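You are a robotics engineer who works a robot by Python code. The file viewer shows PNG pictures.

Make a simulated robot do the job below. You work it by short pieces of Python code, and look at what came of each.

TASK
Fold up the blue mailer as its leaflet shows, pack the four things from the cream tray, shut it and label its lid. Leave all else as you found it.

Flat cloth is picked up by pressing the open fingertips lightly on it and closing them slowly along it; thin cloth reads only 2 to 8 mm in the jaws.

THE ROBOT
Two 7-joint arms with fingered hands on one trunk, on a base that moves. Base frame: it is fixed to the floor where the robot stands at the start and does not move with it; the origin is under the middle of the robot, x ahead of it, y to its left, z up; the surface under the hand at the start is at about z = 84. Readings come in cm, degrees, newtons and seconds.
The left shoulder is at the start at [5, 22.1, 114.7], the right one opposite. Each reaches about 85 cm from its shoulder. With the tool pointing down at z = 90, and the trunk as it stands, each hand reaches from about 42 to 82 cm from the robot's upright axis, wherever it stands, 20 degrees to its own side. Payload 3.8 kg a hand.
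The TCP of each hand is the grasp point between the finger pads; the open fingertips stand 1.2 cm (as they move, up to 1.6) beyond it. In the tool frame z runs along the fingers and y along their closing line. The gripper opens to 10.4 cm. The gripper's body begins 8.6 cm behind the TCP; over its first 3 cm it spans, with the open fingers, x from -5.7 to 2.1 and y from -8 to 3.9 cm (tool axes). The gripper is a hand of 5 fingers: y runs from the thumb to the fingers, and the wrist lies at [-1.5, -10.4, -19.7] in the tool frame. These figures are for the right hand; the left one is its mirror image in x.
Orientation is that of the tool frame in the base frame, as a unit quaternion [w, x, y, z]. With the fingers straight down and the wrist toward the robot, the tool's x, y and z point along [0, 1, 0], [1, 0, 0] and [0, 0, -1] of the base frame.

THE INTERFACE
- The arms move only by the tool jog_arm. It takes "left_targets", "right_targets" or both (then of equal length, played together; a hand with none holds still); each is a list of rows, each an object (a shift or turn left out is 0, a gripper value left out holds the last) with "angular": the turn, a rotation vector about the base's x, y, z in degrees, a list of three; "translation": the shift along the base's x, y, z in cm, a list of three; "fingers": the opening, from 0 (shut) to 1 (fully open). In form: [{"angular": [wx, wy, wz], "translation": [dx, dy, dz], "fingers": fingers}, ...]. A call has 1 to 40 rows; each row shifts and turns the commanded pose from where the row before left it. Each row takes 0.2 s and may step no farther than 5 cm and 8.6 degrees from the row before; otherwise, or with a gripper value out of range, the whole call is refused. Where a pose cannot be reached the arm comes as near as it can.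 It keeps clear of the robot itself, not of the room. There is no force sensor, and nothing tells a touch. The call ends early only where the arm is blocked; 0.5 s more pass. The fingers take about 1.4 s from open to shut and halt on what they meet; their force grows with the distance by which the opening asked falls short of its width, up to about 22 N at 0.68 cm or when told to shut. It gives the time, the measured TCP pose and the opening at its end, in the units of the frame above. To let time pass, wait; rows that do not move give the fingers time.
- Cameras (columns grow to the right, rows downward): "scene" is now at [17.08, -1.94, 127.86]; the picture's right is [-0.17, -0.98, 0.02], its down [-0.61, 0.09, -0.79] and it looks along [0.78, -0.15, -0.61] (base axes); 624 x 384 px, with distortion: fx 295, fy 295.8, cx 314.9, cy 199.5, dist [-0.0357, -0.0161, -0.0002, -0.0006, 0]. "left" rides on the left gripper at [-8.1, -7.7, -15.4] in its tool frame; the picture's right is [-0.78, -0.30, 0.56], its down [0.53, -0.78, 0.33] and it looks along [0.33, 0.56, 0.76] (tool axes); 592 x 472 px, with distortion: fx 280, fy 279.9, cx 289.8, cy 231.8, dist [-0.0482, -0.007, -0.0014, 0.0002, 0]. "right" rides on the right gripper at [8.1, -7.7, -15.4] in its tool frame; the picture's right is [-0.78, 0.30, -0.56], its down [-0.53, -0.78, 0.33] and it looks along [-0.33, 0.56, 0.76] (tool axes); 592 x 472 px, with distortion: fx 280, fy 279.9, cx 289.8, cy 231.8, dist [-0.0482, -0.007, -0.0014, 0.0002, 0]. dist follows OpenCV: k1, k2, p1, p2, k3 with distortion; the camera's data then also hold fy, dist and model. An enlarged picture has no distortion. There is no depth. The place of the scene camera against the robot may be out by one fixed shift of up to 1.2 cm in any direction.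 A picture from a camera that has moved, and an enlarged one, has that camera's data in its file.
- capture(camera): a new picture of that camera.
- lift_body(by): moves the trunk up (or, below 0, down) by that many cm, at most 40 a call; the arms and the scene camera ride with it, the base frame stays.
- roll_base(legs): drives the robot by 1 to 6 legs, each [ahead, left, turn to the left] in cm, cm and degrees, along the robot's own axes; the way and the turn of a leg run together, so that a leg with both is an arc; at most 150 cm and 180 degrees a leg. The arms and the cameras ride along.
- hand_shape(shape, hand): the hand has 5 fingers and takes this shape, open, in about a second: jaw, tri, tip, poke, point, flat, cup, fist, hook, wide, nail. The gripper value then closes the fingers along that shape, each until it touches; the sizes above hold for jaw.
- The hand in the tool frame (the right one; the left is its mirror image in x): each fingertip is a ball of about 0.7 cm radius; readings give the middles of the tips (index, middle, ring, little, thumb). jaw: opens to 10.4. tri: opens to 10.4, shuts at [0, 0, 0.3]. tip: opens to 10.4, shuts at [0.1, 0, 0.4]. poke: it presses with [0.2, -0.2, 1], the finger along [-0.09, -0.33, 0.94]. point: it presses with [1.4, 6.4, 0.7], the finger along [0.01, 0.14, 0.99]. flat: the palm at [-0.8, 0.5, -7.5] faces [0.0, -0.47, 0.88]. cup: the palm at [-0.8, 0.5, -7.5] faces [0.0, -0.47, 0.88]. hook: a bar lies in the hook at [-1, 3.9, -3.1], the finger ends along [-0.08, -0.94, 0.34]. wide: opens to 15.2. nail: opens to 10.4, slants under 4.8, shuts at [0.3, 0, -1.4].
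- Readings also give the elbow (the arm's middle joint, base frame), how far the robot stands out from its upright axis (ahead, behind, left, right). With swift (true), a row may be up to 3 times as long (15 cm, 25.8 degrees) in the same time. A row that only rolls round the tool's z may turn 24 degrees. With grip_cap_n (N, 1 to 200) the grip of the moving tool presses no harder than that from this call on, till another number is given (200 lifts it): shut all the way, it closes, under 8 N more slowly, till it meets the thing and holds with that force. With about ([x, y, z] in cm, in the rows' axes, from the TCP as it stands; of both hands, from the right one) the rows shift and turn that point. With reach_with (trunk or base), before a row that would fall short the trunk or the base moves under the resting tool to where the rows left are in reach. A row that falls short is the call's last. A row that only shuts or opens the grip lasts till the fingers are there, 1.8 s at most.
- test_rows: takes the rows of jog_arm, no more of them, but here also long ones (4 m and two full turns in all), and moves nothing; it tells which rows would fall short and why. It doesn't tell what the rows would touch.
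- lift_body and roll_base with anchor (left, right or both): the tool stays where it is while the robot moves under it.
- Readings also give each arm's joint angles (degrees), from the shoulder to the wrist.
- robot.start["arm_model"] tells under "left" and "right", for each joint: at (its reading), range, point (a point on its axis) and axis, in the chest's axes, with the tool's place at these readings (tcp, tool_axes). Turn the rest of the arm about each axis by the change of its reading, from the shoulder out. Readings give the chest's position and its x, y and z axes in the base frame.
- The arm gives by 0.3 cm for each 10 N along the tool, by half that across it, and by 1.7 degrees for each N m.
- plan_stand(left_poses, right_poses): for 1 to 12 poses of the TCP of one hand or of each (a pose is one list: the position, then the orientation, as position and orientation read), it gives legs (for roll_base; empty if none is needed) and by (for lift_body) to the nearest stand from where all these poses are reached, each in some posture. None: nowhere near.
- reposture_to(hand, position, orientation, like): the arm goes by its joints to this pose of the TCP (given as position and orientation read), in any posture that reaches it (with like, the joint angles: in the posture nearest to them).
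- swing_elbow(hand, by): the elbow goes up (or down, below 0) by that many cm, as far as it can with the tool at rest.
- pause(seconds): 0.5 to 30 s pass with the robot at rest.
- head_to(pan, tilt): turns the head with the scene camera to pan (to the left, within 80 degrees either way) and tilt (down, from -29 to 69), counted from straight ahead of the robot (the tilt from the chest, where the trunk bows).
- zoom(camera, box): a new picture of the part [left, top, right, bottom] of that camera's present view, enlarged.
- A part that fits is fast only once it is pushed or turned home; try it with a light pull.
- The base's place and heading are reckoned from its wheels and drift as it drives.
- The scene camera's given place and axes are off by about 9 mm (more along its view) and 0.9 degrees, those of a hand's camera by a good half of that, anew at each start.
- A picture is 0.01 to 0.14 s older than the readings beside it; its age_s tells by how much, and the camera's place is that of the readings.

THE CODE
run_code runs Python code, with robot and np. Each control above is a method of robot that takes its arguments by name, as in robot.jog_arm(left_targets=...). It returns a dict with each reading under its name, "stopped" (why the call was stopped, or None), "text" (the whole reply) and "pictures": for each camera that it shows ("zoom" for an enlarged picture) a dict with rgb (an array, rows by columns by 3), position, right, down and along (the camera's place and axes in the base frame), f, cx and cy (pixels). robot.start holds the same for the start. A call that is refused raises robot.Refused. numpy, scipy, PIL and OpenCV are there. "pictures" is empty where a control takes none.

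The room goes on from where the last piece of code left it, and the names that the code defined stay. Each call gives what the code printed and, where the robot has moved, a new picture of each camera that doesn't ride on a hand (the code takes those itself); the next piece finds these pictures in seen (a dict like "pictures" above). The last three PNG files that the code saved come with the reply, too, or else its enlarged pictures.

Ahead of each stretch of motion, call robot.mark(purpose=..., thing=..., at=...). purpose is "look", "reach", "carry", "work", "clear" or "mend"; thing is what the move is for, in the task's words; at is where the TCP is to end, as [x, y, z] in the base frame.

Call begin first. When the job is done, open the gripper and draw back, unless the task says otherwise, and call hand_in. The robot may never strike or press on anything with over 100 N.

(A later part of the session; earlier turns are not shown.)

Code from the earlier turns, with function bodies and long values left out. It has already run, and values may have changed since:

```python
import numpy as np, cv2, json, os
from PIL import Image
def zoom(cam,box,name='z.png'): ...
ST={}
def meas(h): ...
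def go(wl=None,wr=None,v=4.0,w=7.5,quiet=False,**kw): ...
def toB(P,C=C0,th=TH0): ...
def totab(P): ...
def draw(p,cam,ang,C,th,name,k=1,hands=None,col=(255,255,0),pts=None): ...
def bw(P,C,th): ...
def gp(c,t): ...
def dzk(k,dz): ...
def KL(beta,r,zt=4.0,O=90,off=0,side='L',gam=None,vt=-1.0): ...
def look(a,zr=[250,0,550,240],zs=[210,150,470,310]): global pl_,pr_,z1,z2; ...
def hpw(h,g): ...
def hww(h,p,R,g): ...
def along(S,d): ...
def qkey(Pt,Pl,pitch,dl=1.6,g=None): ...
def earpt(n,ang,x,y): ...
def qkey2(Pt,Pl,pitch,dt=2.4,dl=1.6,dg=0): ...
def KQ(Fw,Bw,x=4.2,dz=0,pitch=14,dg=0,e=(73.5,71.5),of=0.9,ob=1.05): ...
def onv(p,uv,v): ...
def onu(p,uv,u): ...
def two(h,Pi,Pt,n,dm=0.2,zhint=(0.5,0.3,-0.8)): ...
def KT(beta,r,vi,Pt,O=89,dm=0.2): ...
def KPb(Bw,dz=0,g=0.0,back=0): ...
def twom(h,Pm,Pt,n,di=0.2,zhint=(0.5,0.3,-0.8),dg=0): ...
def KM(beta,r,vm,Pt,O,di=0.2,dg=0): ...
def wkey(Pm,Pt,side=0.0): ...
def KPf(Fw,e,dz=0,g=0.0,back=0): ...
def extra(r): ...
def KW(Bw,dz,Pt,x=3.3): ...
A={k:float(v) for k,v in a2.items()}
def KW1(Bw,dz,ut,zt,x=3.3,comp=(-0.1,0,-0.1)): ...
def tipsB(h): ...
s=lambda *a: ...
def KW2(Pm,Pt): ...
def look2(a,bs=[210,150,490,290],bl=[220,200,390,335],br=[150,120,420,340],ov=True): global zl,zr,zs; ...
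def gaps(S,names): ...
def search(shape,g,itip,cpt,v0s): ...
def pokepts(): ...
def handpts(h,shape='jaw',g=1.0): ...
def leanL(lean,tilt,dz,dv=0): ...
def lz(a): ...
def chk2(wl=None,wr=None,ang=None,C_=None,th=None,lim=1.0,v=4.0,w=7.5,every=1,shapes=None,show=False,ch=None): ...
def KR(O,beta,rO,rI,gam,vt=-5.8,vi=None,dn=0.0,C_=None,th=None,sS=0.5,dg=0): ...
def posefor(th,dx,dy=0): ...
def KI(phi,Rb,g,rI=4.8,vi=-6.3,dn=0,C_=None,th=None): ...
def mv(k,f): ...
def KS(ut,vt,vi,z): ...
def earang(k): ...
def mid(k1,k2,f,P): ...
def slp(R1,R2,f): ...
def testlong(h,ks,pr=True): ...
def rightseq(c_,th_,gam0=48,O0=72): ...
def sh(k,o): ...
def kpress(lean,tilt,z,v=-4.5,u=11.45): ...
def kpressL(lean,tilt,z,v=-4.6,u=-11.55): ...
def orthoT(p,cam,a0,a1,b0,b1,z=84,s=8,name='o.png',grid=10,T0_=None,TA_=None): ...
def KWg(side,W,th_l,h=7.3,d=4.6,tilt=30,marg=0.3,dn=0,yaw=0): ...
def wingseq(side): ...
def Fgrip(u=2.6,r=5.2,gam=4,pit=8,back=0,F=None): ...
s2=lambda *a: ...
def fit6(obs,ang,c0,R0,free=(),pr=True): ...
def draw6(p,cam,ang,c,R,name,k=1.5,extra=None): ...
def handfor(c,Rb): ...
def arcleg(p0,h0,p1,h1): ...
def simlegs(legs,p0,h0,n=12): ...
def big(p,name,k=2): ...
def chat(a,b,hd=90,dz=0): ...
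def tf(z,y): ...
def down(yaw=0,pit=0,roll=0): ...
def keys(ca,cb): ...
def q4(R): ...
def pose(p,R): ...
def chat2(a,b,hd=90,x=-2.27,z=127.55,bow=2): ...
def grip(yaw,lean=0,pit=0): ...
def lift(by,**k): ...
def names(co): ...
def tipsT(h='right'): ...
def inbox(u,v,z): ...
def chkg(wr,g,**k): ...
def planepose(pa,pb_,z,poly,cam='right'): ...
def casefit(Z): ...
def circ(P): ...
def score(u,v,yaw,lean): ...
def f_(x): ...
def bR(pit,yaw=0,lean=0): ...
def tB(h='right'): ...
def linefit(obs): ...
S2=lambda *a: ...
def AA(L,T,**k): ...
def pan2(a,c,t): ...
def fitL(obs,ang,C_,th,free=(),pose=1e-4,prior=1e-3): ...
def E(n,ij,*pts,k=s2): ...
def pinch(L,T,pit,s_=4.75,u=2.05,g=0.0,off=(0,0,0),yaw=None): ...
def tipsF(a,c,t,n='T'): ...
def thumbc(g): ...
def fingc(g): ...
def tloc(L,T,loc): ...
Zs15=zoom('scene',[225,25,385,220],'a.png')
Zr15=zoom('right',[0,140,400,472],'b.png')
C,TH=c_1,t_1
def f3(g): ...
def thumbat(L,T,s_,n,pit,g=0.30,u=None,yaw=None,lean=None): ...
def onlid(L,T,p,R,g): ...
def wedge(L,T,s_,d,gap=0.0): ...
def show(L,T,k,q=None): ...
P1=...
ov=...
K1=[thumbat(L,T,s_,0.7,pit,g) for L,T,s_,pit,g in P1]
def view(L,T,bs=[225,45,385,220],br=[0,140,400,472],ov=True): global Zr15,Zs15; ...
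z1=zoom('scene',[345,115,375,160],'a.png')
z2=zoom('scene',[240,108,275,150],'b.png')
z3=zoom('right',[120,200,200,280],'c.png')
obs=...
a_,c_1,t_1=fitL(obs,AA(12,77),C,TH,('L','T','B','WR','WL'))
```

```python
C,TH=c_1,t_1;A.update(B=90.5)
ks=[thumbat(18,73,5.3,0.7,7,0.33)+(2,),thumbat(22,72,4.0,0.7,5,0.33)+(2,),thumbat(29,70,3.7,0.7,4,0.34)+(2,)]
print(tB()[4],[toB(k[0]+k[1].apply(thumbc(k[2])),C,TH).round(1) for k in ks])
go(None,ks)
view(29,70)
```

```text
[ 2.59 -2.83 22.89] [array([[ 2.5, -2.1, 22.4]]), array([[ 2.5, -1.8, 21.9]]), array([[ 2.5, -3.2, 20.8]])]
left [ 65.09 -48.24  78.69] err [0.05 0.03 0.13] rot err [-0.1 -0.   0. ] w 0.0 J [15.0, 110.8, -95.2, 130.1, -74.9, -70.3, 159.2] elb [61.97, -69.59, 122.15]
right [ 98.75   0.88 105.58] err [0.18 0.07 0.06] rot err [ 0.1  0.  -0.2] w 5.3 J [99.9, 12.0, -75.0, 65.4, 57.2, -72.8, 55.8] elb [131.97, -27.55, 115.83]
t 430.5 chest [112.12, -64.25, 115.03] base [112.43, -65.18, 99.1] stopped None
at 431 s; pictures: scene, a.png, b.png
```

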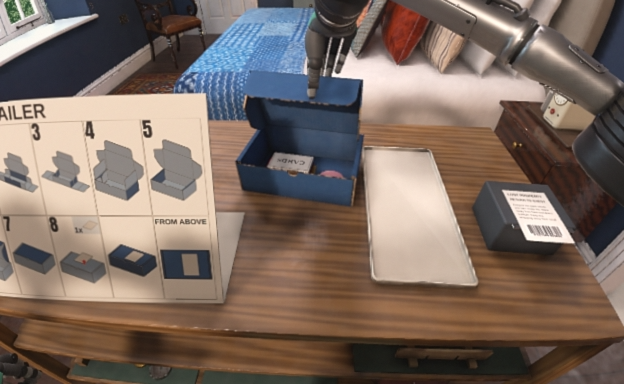

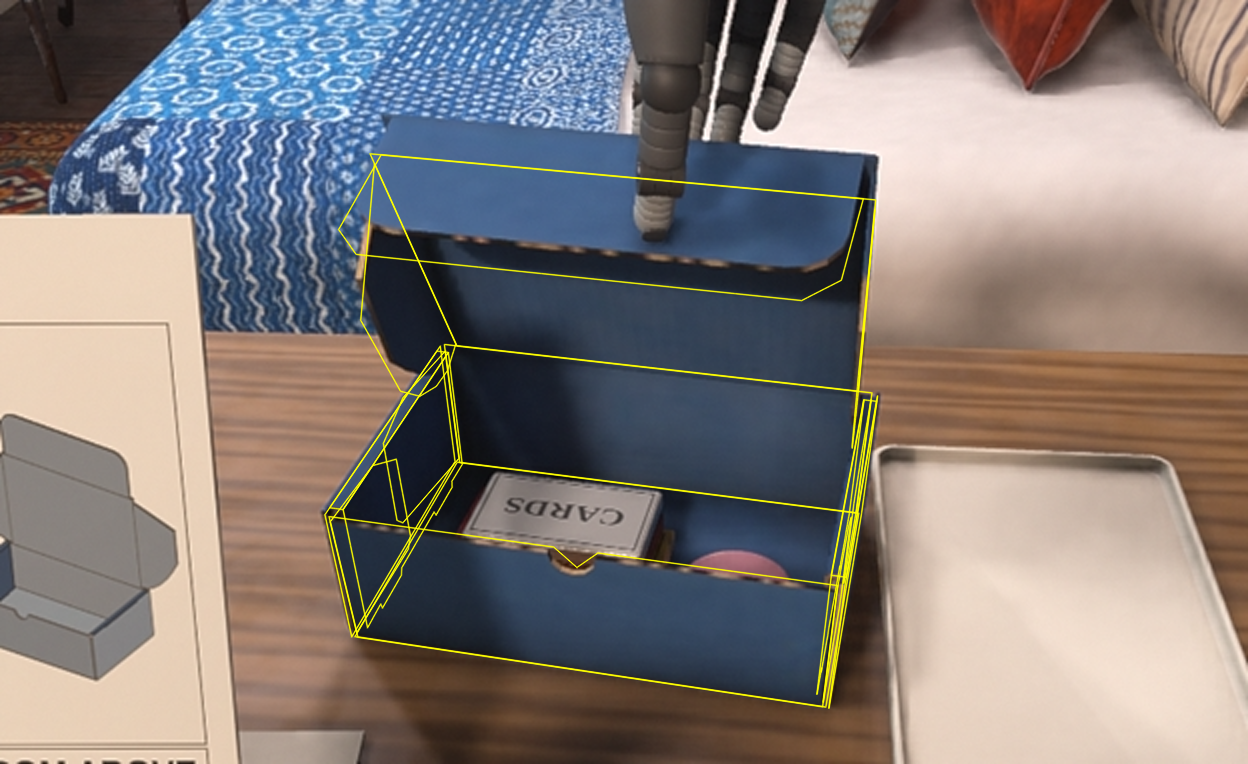

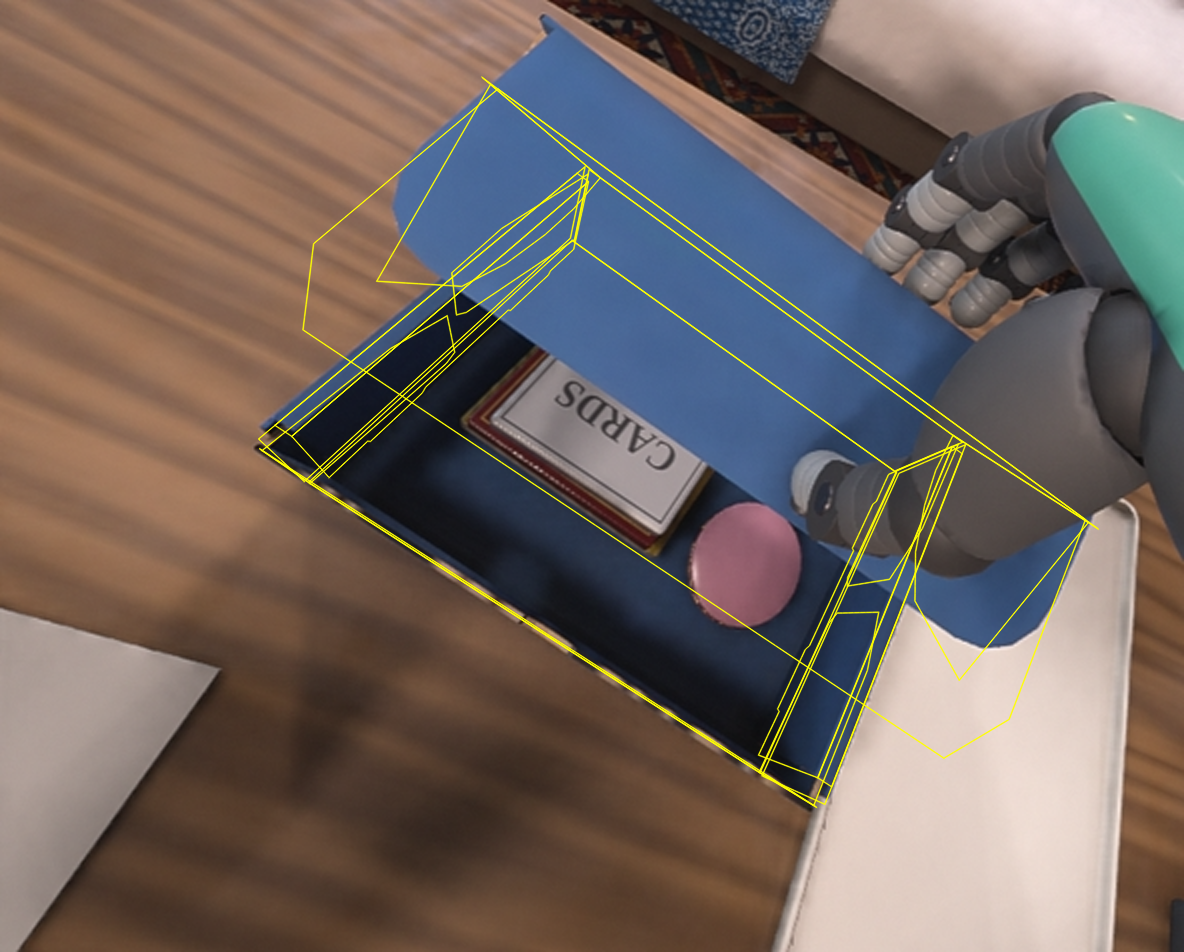

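```python
obs=[('scene',Zs15,E('F',1,(356,637))+E('F',0,(826,706))+E('F',2,(330,521))+E('L',2,(878,157))+E('L',3,(385,118))+E('T',(3,4),(420,233),(560,246),(780,268))+E('WL',5,(359,277))),
     ('right',Zr15,E('L',3,(544,17))+E('L',(2,3),(700,128),(960,333))+E('T',(3,4),(520,335),(740,488),(900,603))+E('F',2,(256,448))+E('F',6,(815,808)))]
a_,c_1,t_1=fitL(obs,AA(21,82),C,TH,('L','T'));print(tipsF(a_,c_1,t_1))
z1=zoom('scene',[345,115,375,160],'a.png');big(z1,'a.png',2)
z2=zoom('scene',[240,108,275,150],'b.png');big(z2,'b.png',2)
```

```text
C [[ 67.31 -25.65   0.25]] th 0.1 {'L': 19.4, 'T': 86.3} Labs 19.9 res [ 0.   0.  -0.2  0.  -0.1 -0.2  0.1  0.1 -0.1 -0.1  0.  -0.  -0.   0.2 -0.3 -0.1  0.1 -0.2  0.  -0.  -0.   0.1  0.   0.1  0.  -0. ]
[[ 1.03 -0.66  0.29]
 [ 2.66 -0.81  0.6 ]
 [ 4.23 -0.99  0.65]
 [ 5.96 -1.77 -0.37]
 [ 2.75  5.98 -1.06]]
at 431 s; pictures: a.png, b.png
```

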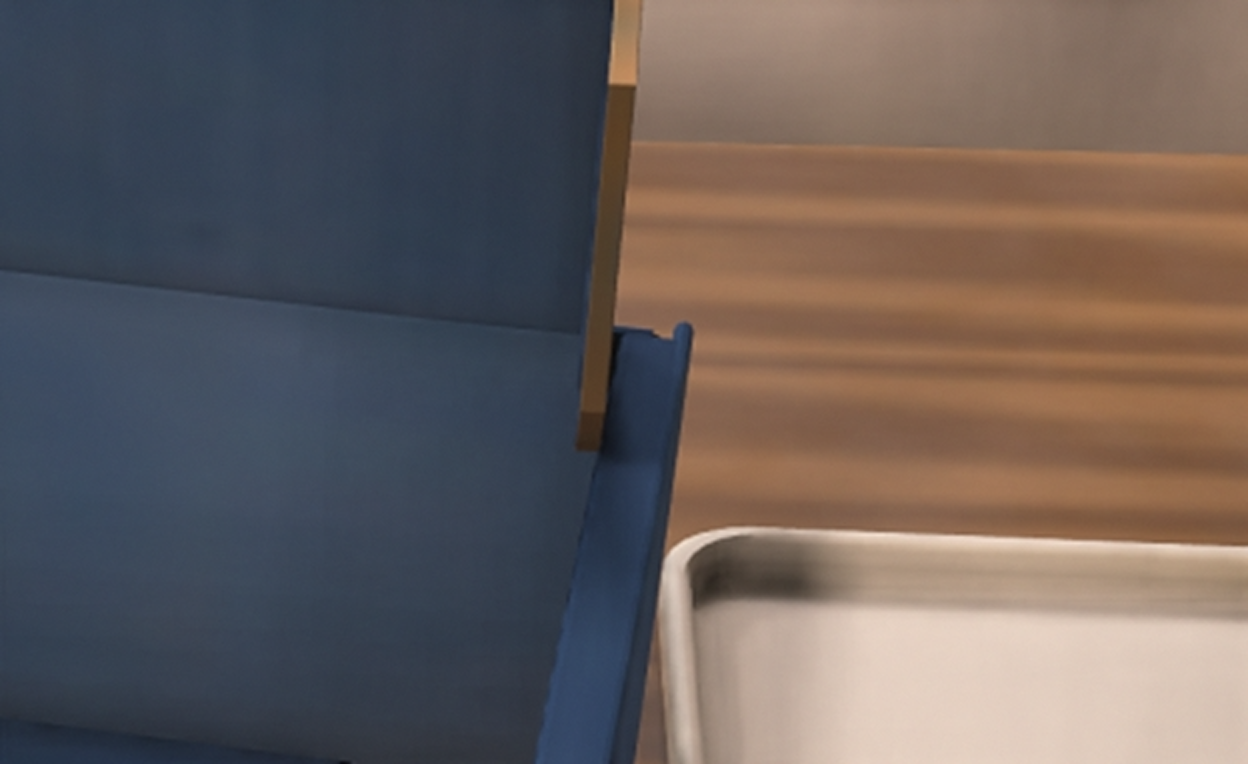

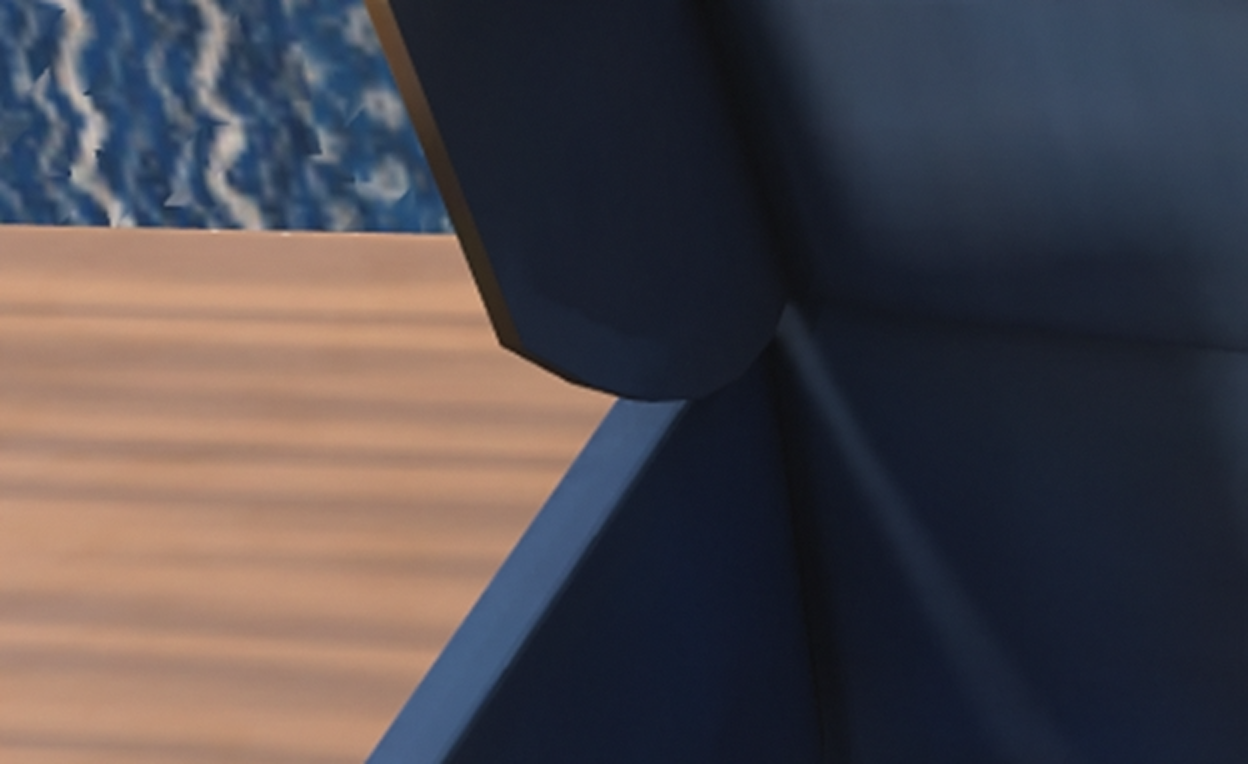

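```python
C,TH=c_1,t_1;UT=2.7
p,R=meas('right');print(onlid(20,86,p,R,0.34))
PA=[(24,81,5.8,1.1),(31,73,5.45,1.6),(38,66,5.1,2.1),(45,61,4.8,2.6),(52,58,4.5,3.1)]
KA=[];q=None
for L,T,s_,d in PA:
    k,pit=wedge(L,T,s_,d);KA.append(k);print(round(pit),end=' ');q=show(L,T,k,q)
go(None,[KA[0]+(1,),KA[1]+(2,),KA[2]+(2,)])
view(38,66)
```

```text
[[ 1.    0.29 -0.44]
 [ 2.68  0.61 -0.23]
 [ 4.3   0.66  0.08]]
2 24 81 g 0.38 [[ 2.1 -0.5 20.8]] [100.  12. -75.  65.  58. -74.  55.] 0.0 fing [[0.8, 0.8, 0.0], [2.5, 1.1, 0.2]] L:0.0(idx9) T:-0.1(thumb9)
-1 31 73 g 0.38 [[ 2.1 -1.7 19.9]] [ 99.  12. -74.  65.  61. -76.  55.] 0.0 fing [[0.9, 1.3, -0.0], [2.5, 1.6, 0.1]] L:0.0(idx9) T:-0.1(thumb9)
-4 38 66 g 0.38 [[ 2.1 -2.9 18.9]] [ 98.  12. -74.  67.  62. -77.  56.] 0.0 fing [[0.9, 1.7, -0.0], [2.5, 2.1, 0.1]] L:0.0(idx9) T:-0.1(thumb9)
-4 45 61 g 0.39 [[ 2.1 -3.8 17.6]] [ 97.  13. -75.  70.  61. -77.  58.] 0.0 fing [[0.8, 2.2, -0.0], [2.5, 2.6, 0.0]] L:0.0(mid9) T:-0.1(thumb9)
-2 52 58 g 0.4 [[ 2.1 -4.6 16.1]] [ 95.  16. -76.  75.  58. -76.  62.] 0.0 fing [[0.8, 2.7, 0.0], [2.5, 3.1, -0.0]] L:-0.0(mid9) T:-0.1(thumb9)
left [ 65.09 -48.28  78.71] err [ 0.05 -0.01  0.15] rot err [-0.1 -0.   0. ] w 0.0 J [15.0, 110.8, -95.2, 130.1, -74.9, -70.3, 159.2] elb [61.97, -69.59, 122.15]
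right [ 98.72  -2.1  103.18] err [0.05 0.06 0.06] rot err [ 0.  -0.2 -0.5] w 5.6 J [98.1, 11.9, -74.1, 66.8, 61.1, -78.1, 56.3] elb [132.12, -27.31, 115.31]
t 432.0 chest [112.13, -64.31, 115.04] base [112.43, -65.19, 99.1] stopped None
at 432 s; pictures: scene, a.png, b.png
```

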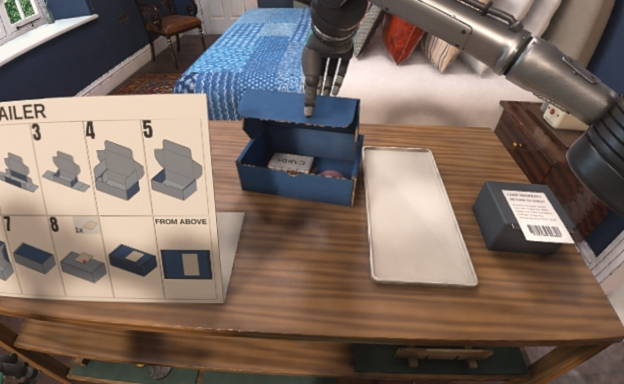

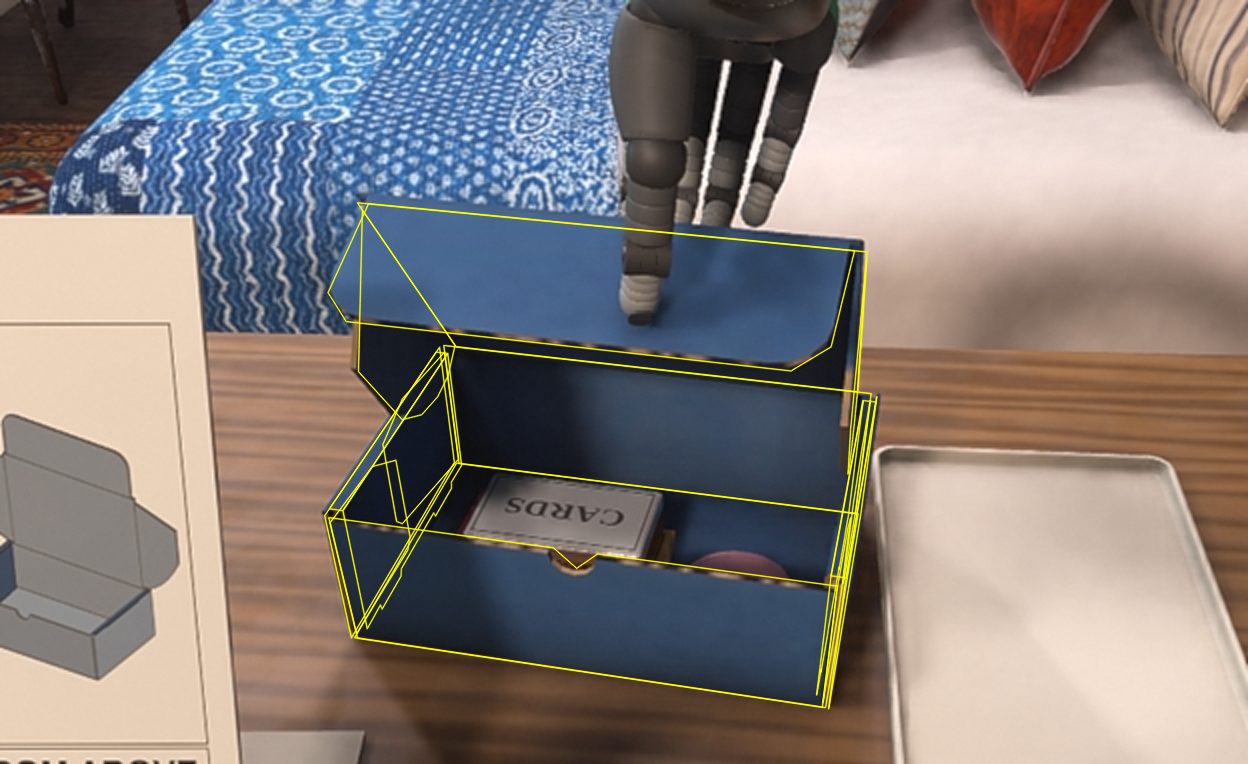

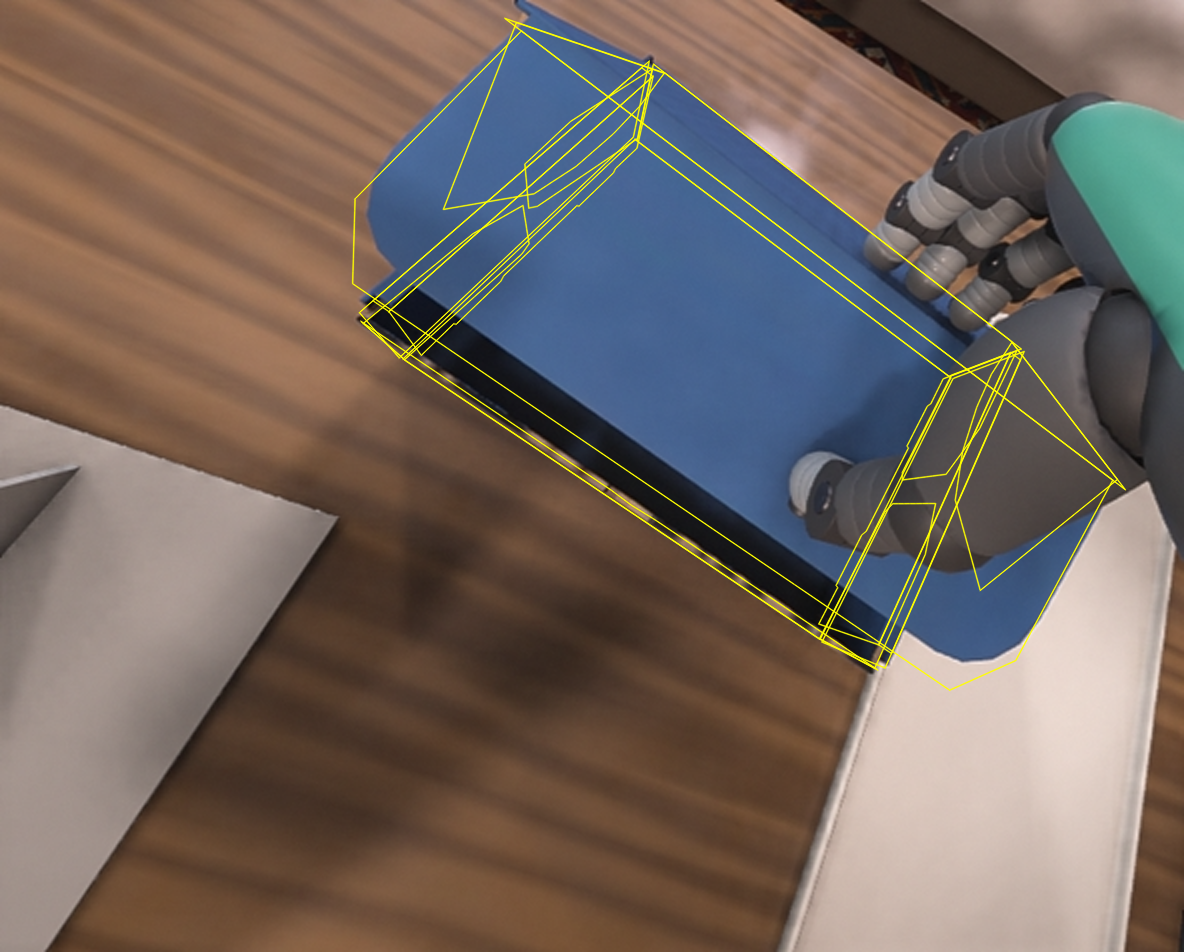

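```python
z1=zoom('scene',[335,125,375,175],'c.png');z2=zoom('scene',[236,115,276,165],'c.png')
Image.fromarray(np.hstack([z2['rgb'],z1['rgb']])).save('c.png')
PB=[(55,68,4.4,3.2),(56,80,4.3,3.15)]
KB=[];q=None
for L,T,s_,d in PB:
    k,pit=wedge(L,T,s_,d);KB.append(k);print(round(pit),end=' ');q=show(L,T,k,q)
```

```text
6 55 68 g 0.39 [[ 2.1 -4.9 15.1]] [ 92.  19. -78.  85.  48. -73.  69.] 0.0 fing [[0.8, 2.8, 0.0], [2.5, 3.2, -0.0]] L:-0.0(mid9) T:-0.1(thumb9)
15 56 80 g 0.36 [[ 2.2 -4.8 14.5]] [ 90.  22. -80.  92.  37. -70.  75.] 0.0 fing [[0.9, 2.7, 0.0], [2.6, 3.1, 0.0]] L:-0.0(mid9) T:-0.1(thumb9)
at 432 s; pictures: c.png
```

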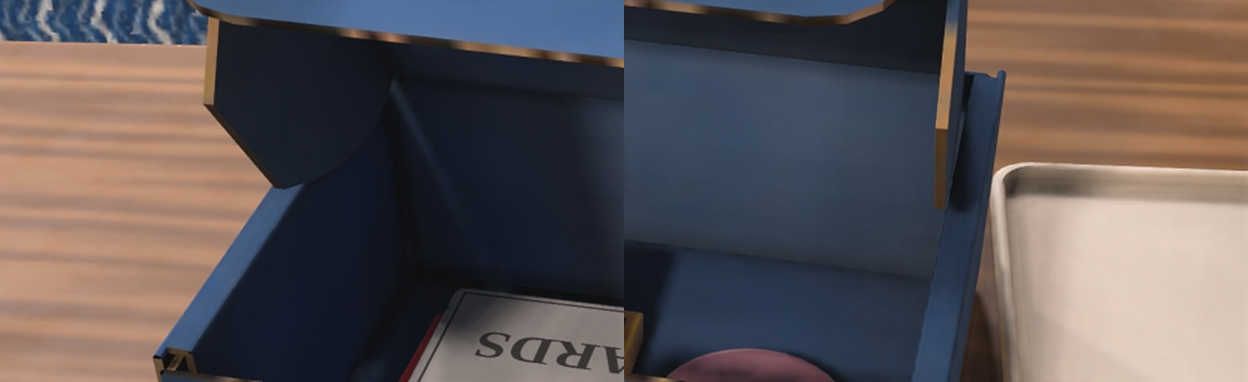

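```python
go(None,[KA[3]+(2,),KA[4]+(2,),KB[0]+(2,)])
view(55,68,bs=[225,85,385,220],br=[0,100,400,472])
```

```text
left [ 65.1  -48.29  78.72] err [ 0.06 -0.02  0.16] rot err [-0.1 -0.   0. ] w 0.0 J [15.0, 110.5, -95.2, 129.9, -74.9, -70.3, 159.1] elb [62.03, -69.19, 122.11]
right [98.68 -4.31 99.4 ] err [ 0.   -0.12  0.08] rot err [0.1 0.  0. ] w 6.08 J [93.4, 19.6, -79.4, 85.2, 48.6, -72.3, 69.6] elb [135.88, -27.48, 112.74]
t 433.7 chest [112.11, -64.24, 115.32] base [112.43, -65.19, 99.1] stopped None
at 434 s; pictures: scene, a.png, b.png
```

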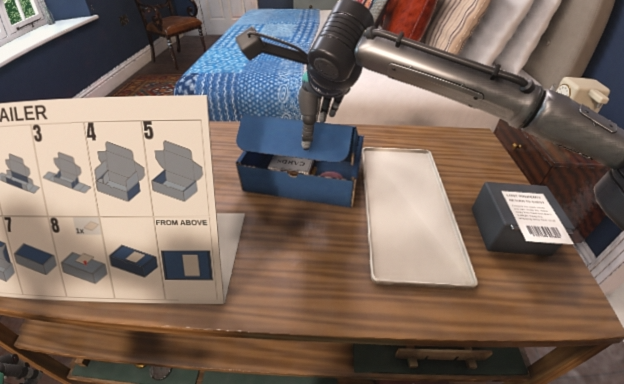

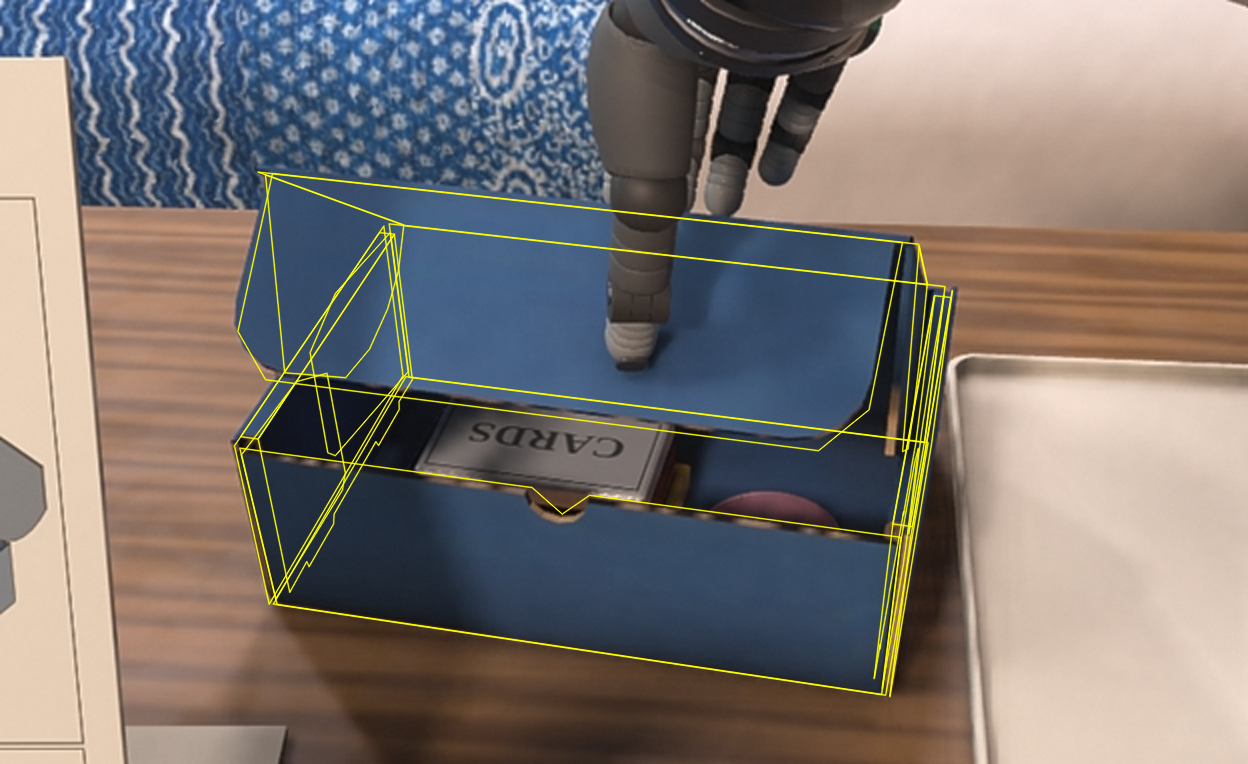

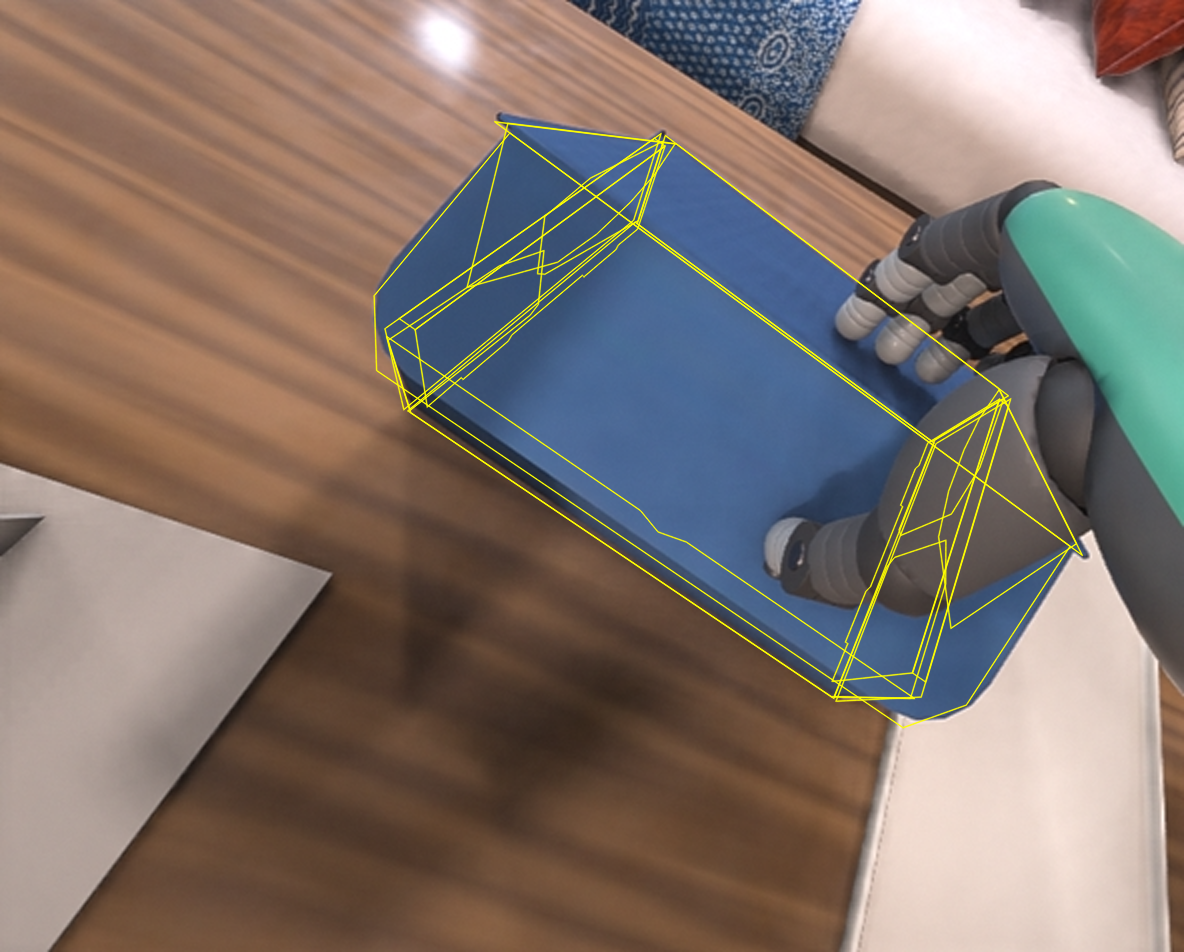

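```python
PB=[(56,80,4.3,3.15,0),(57,92,4.25,3.1,-0.05),(57,104,4.2,3.05,-0.1)]
KB=[];q=None
for L,T,s_,d,gp in PB:
    k,pit=wedge(L,T,s_,d,gp);KB.append(k);print(round(pit),end=' ');q=show(L,T,k,q)
go(None,[k+(2,) for k in KB])
view(57,104,bs=[225,85,385,220],br=[0,100,400,472])
```

```text
15 56 80 g 0.36 [[ 2.2 -4.8 14.5]] [ 91.  22. -82.  92.  38. -70.  76.] 0.0 fing [[0.9, 2.7, 0.0], [2.6, 3.1, 0.0]] L:-0.0(mid9) T:-0.1(thumb9)
23 57 92 g 0.33 [[ 2.3 -4.7 13.9]] [ 89.  25. -84.  97.  25. -68.  83.] 0.0 fing [[1.1, 2.7, -0.1], [2.7, 3.1, -0.0]] L:-0.0(mid9) T:-0.1(thumb9)
31 57 104 g 0.29 [[ 2.3 -4.4 13.7]] [ 87.  26. -86. 100.  14. -67.  88.] 0.0 fing [[1.2, 2.6, -0.1], [2.9, 3.0, -0.0]] L:-0.1(idx9) T:-0.1(thumb9)
left [ 65.11 -48.29  78.73] err [ 0.07 -0.02  0.17] rot err [-0.1 -0.   0. ] w 0.0 J [15.0, 110.3, -95.2, 129.8, -74.8, -70.3, 159.1] elb [62.03, -69.19, 122.11]
right [98.88 -3.71 97.87] err [-0.01  0.01 -0.03] rot err [-0.2  0.2 -0.3] w 4.42 J [87.5, 25.5, -87.0, 99.4, 14.3, -67.2, 88.9] elb [138.95, -28.3, 109.49]
t 435.5 chest [112.25, -64.28, 115.23] base [112.43, -65.19, 99.1] stopped None
at 436 s; pictures: scene, a.png, b.png
```

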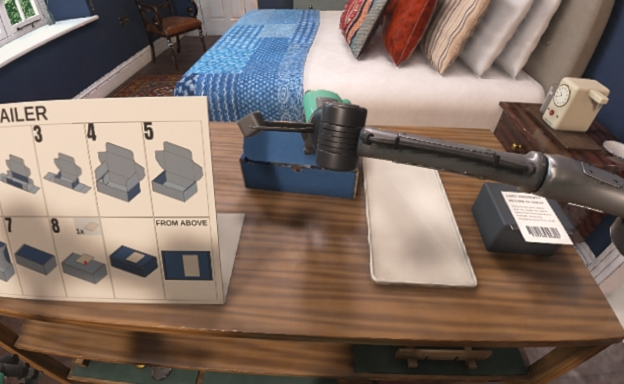

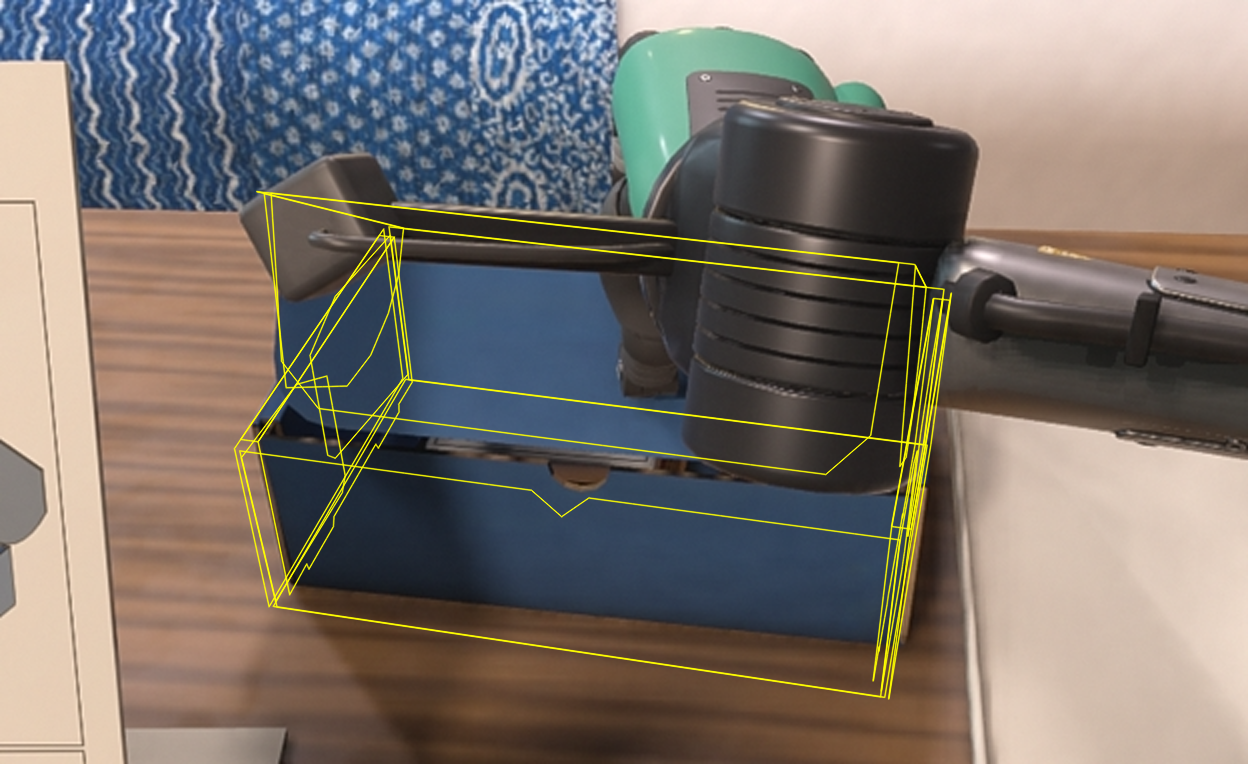

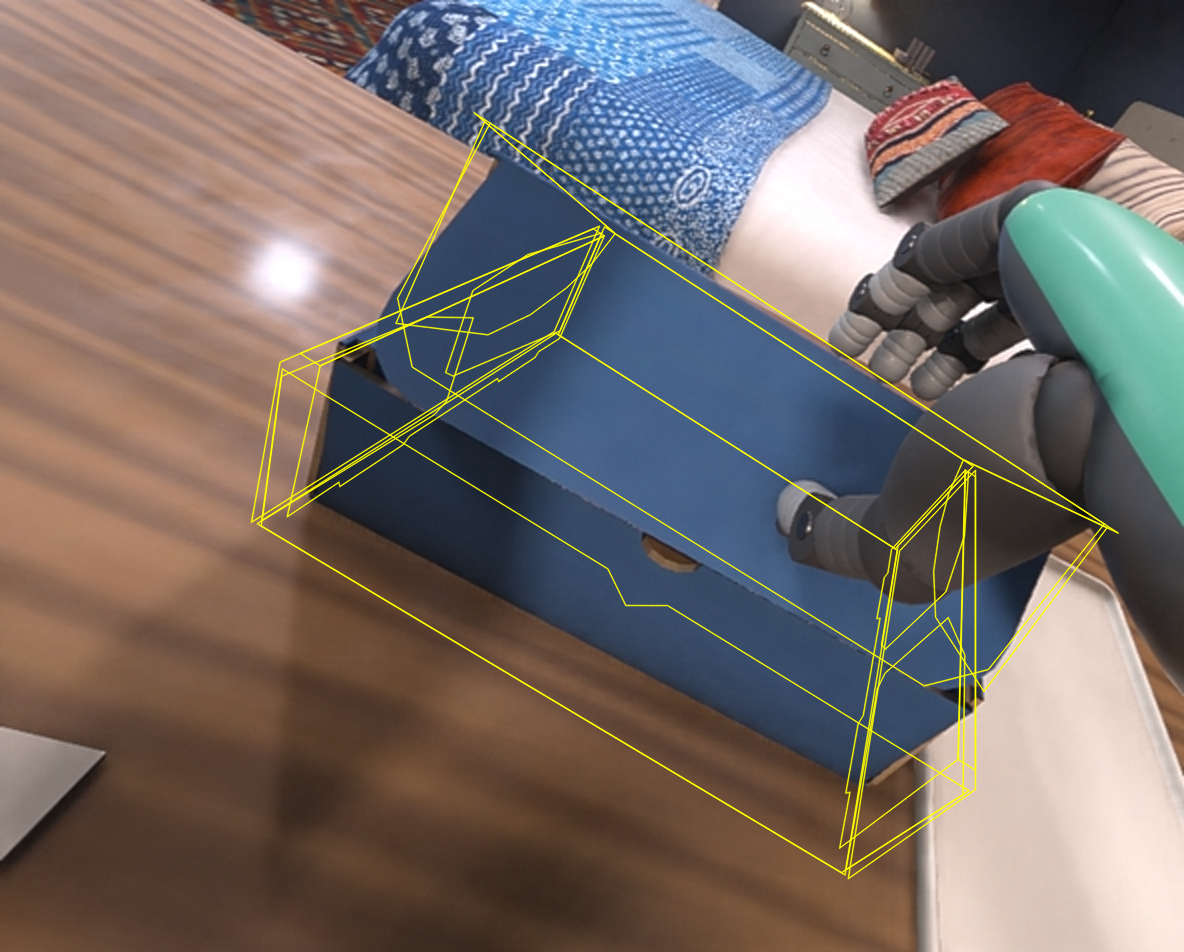

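```python
Zs15=zoom('scene',[230,135,370,210],'a.png');big(Zs15,'a.png');Zr15=zoom('right',[90,140,380,410],'b.png');big(Zr15,'b.png');print(ST['right_fingertips'])
```

```text
[[0.54, 2.73, 0.44], [-1.09, 2.9, 0.25], [-2.73, 3.07, 0.13], [-4.29, 3.18, -1.17], [0.11, -2.89, 0.3]]
at 436 s; pictures: a.png, b.png
```

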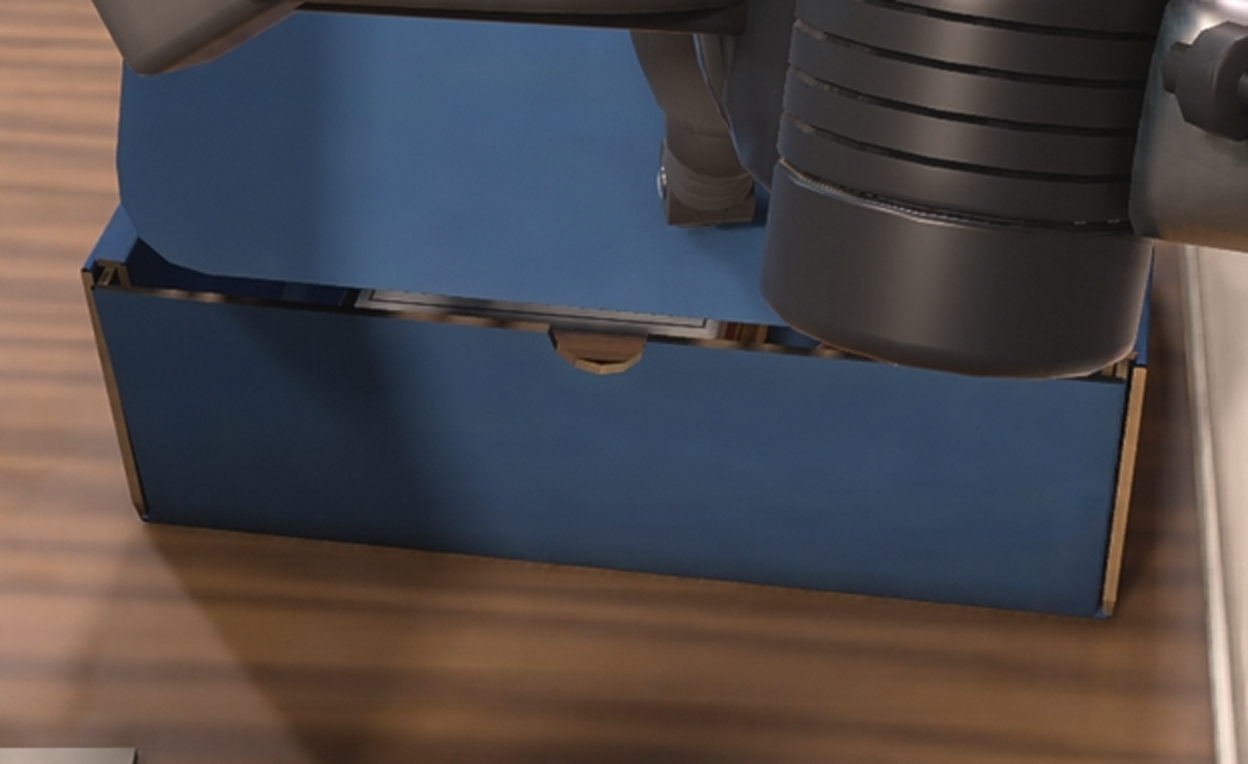

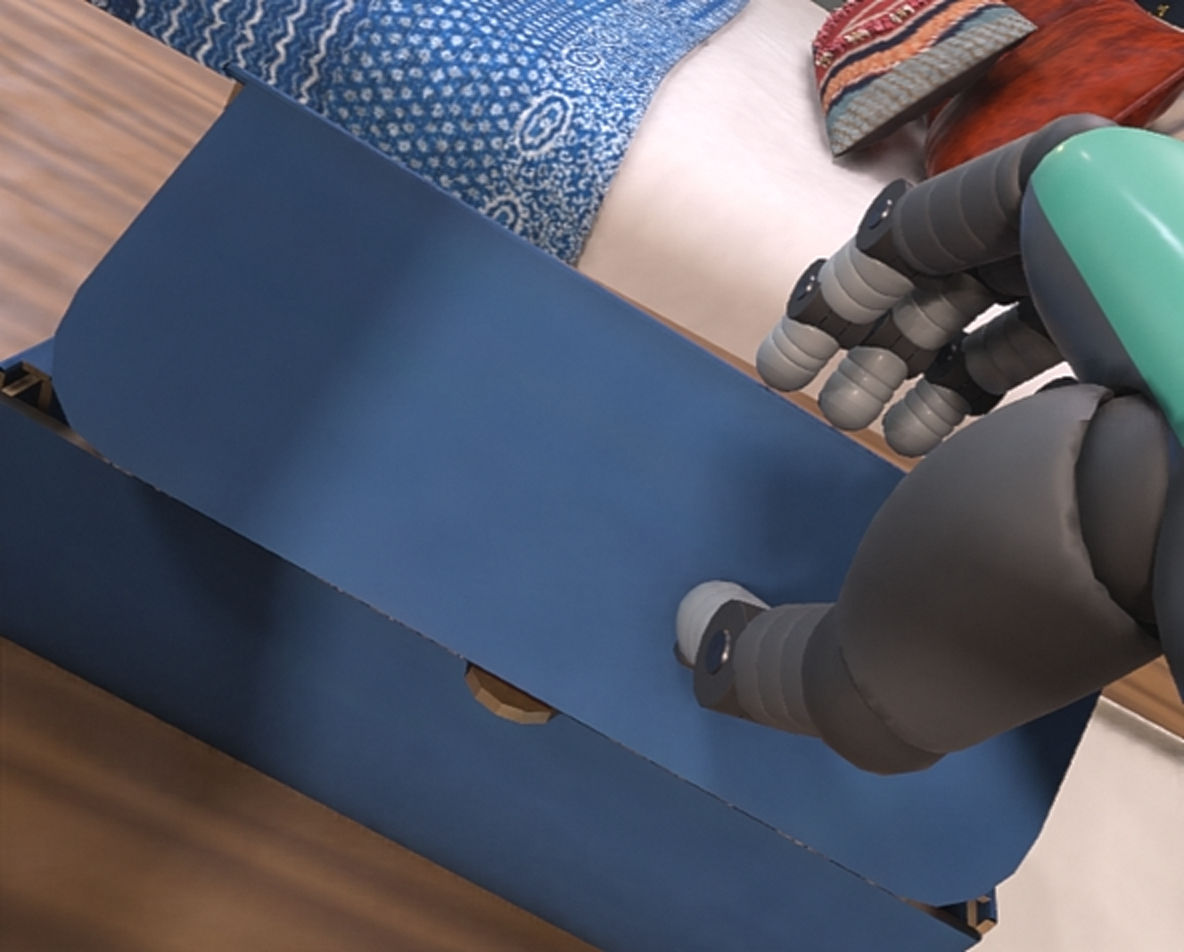

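```python
_pan2=pan2
def pan2(a,c,t):
    pp,FR=_pan2(a,c,t)
    for n in('T','L','F'): pp[n+'o']=pp[n]-FR[n][0].apply([0,0,0.25])
    pp['Ko']=(pp['To'][:2]+pp['Lo'][[3,2]]*1.0)/2+0.1*(FR['L'][0].apply([0,0.7,-0.7]))
    return pp,FR
obs=[('scene',Zs15,E('Fo',1,(146,520))+E('Fo',0,(1102,617))+E('Fo',2,(94,289))+E('Fo',6,(1123,382))+E('To',(3,4),(220,274),(500,298),(760,323))),
     ('right',Zr15,E('L',3,(232,70))+E('Ko',(0,1),(400,166),(600,286),(880,449))+E('To',(3,4),(300,566),(520,692),(880,885))+E('Fo',(0,1),(20,645),(500,905))+E('Fo',6,(978,940))+E('Fo',(2,3),(20,409),(80,445)))]
a_,c_1,t_1=fitL(obs,AA(62,90),C+[0,2,0],TH+4,('L','T','F'));print('on T',tipsF(a_,c_1,t_1)[4]);print('on L',tipsF(a_,c_1,t_1,'L')-[0,14.65,0])
pp,FR=pan2(a_,c_1,t_1);print('tip outer',toB(pp['To'][3],c_1,t_1),'F top',toB(pp['F'][2],c_1,t_1),'corners',totab(bw([[12.05,7.9,0],[12.05,-8,0],[-12.05,-8,0]],c_1,t_1)))
```

```text
C [[ 67.4  -23.27   0.25]] th 3.6 {'L': 62.4, 'T': 76.8, 'F': 85.5} Labs 62.9 res [ 0.1 -0.  -0.2 -0.  -0.1 -0.1  0.1 -0.   0.  -0.  -0.  -0.  -0.  -0.1 -0.1  0.1 -0.   0.  -0.  -0.1  0.1  0.1  0.   0.   0. ]
on T [ 2.31  4.36 -1.5 ]
on L [[ 1.35 -0.56 -0.76]
 [ 2.96 -0.87 -0.94]
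 [ 4.57 -1.23 -1.09]
 [ 6.35 -0.59 -1.82]
 [ 2.31  2.45  3.91]]
tip outer [[  8.8  -10.03   9.1 ]] F top [[-11.5   -8.39   7.48]] corners [[ 80.18 -16.61   0.25]
 [ 78.59 -32.43   0.25]
 [ 54.61 -30.03   0.25]]
at 436 s; pictures: none, as the robot has not moved
```

```python
C,TH=c_1,t_1;A['F']=86.5;UT=2.3;YW,LN=4,-4
PC=[(61.5,71,4.4,3.2,0.5),(59,69,4.5,6.2,0.25),(58.5,77,4.15,6.2,0),(58,86,3.8,6.15,-0.05),(58,96,3.55,6.1,-0.1),(58,104,3.45,6.1,-0.15),(65,103,3.45,6.1,-0.15),(72,100,3.45,6.1,-0.1)]
KC=[];q=None;print(tB()[[1,4]])
for L,T,s_,d,gp in PC:
    k,pit=wedge(L,T,s_,d,gp);KC.append(k);print(round(pit),toB(k[0]+k[1].apply([fingc(k[2]),thumbc(k[2])]),C,TH).round(1).tolist(),end=' ');q=show(L,T,k,q)
```

```text
[[ 2.96 -4.1  14.72]
 [ 2.31 -9.27 11.92]]
17 [[2.1, -1.7, 14.4], [2.3, -9.0, 12.3]] 62 71 g 0.41 [[ 2.1 -5.4 13.7]] [ 91.  18. -83.  86.  33. -73.  76.] 0.0 fing [[1.2, 3.0, 0.5], [2.9, 3.2, 0.5]] board:2.2(cam) L:0.5(mid9) T:-0.1(thumb9)
0 [[1.9, 1.0, 13.0], [2.3, -9.0, 13.1]] 59 69 g 0.57 [[ 2.  -3.9 13.4]] [ 92.   9. -76.  65.  50. -76.  59.] 0.0 fing [[1.0, 6.1, 0.3], [2.7, 6.2, 0.2]] L:0.2(mid9) T:-0.1(thumb9)
0 [[1.9, 1.0, 12.9], [2.3, -8.3, 13.0]] 58 77 g 0.52 [[ 2.  -3.7 13.2]] [ 92.   9. -76.  65.  50. -75.  59.] 0.0 fing [[1.1, 6.1, 0.0], [2.8, 6.2, 0.0]] L:-0.0(mid9) T:-0.1(thumb9)
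1 [[2.0, 0.9, 12.9], [2.3, -7.7, 12.8]] 58 86 g 0.48 [[ 2.  -3.4 13.2]] [ 92.   9. -76.  65.  49. -74.  59.] 0.0 fing [[1.1, 6.0, -0.0], [2.8, 6.1, -0.0]] L:-0.1(mid9) T:-0.1(thumb9)
3 [[2.0, 0.9, 12.9], [2.3, -7.1, 12.6]] 58 96 g 0.43 [[ 2.1 -3.1 13.1]] [ 92.  10. -77.  66.  47. -73.  60.] 0.0 fing [[1.1, 6.0, -0.1], [2.9, 6.1, -0.1]] L:-0.1(mid9) T:-0.1(thumb9)
5 [[2.0, 0.8, 12.8], [2.3, -6.7, 12.4]] 58 104 g 0.4 [[ 2.1 -2.9 12.9]] [ 91.  10. -78.  67.  46. -72.  61.] 0.0 fing [[1.2, 6.0, -0.1], [2.9, 6.1, -0.2]] L:-0.2(mid9) T:-0.1(thumb9)
11 [[2.1, 0.3, 12.0], [2.3, -7.2, 10.6]] 65 103 g 0.41 [[ 2.1 -3.5 11.6]] [ 89.  14. -80.  76.  37. -71.  69.] 0.0 fing [[1.2, 5.9, -0.1], [2.9, 6.1, -0.1]] L:-0.2(mid9) T:-0.1(thumb9)
18 [[2.1, -0.2, 11.1], [2.3, -7.6, 8.8]] 72 100 g 0.42 [[ 2.1 -4.  10.3]] [ 87.  16. -83.  82.  28. -69.  76.] 0.0 fing [[1.2, 5.9, -0.1], [2.9, 6.1, -0.1]] F:0.7(thumb9) L:-0.1(mid9) T:-0.1(thumb9)
at 436 s; pictures: none, as the robot has not moved
```

```python
robot.mark(purpose='work',thing='tuck flap of the mailer',at=[float(v) for v in KC[5][0]])
go(None,[KC[0]+(2,),KC[1]+(3,),KC[2]+(2,),KC[3]+(2,)]);print(tB())
view(58,86,bs=[230,105,380,210],br=[90,110,400,420])
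```

```text
left [ 65.1  -48.3   78.73] err [ 0.06 -0.03  0.17] rot err [-0.1 -0.   0. ] w 0.0 J [15.0, 110.4, -95.2, 129.8, -74.8, -70.3, 159.1] elb [62.03, -69.19, 122.11]
right [98.41 -0.22 97.41] err [-0.08 -0.04 -0.05] rot err [ 0.1  0.2 -0.1] w 7.77 J [93.9, 9.7, -79.0, 65.3, 51.4, -73.5, 60.3] elb [130.79, -27.51, 113.22]
t 438.0 chest [112.23, -64.28, 115.19] base [112.43, -65.19, 99.1] stopped None
[[ 1.07  0.7  12.81]
 [ 2.78  1.08 12.78]
 [ 4.4   0.91 12.99]
 [ 5.89  1.05 14.26]
 [ 2.28 -7.88 12.64]]
at 438 s; pictures: scene, a.png, b.png
```

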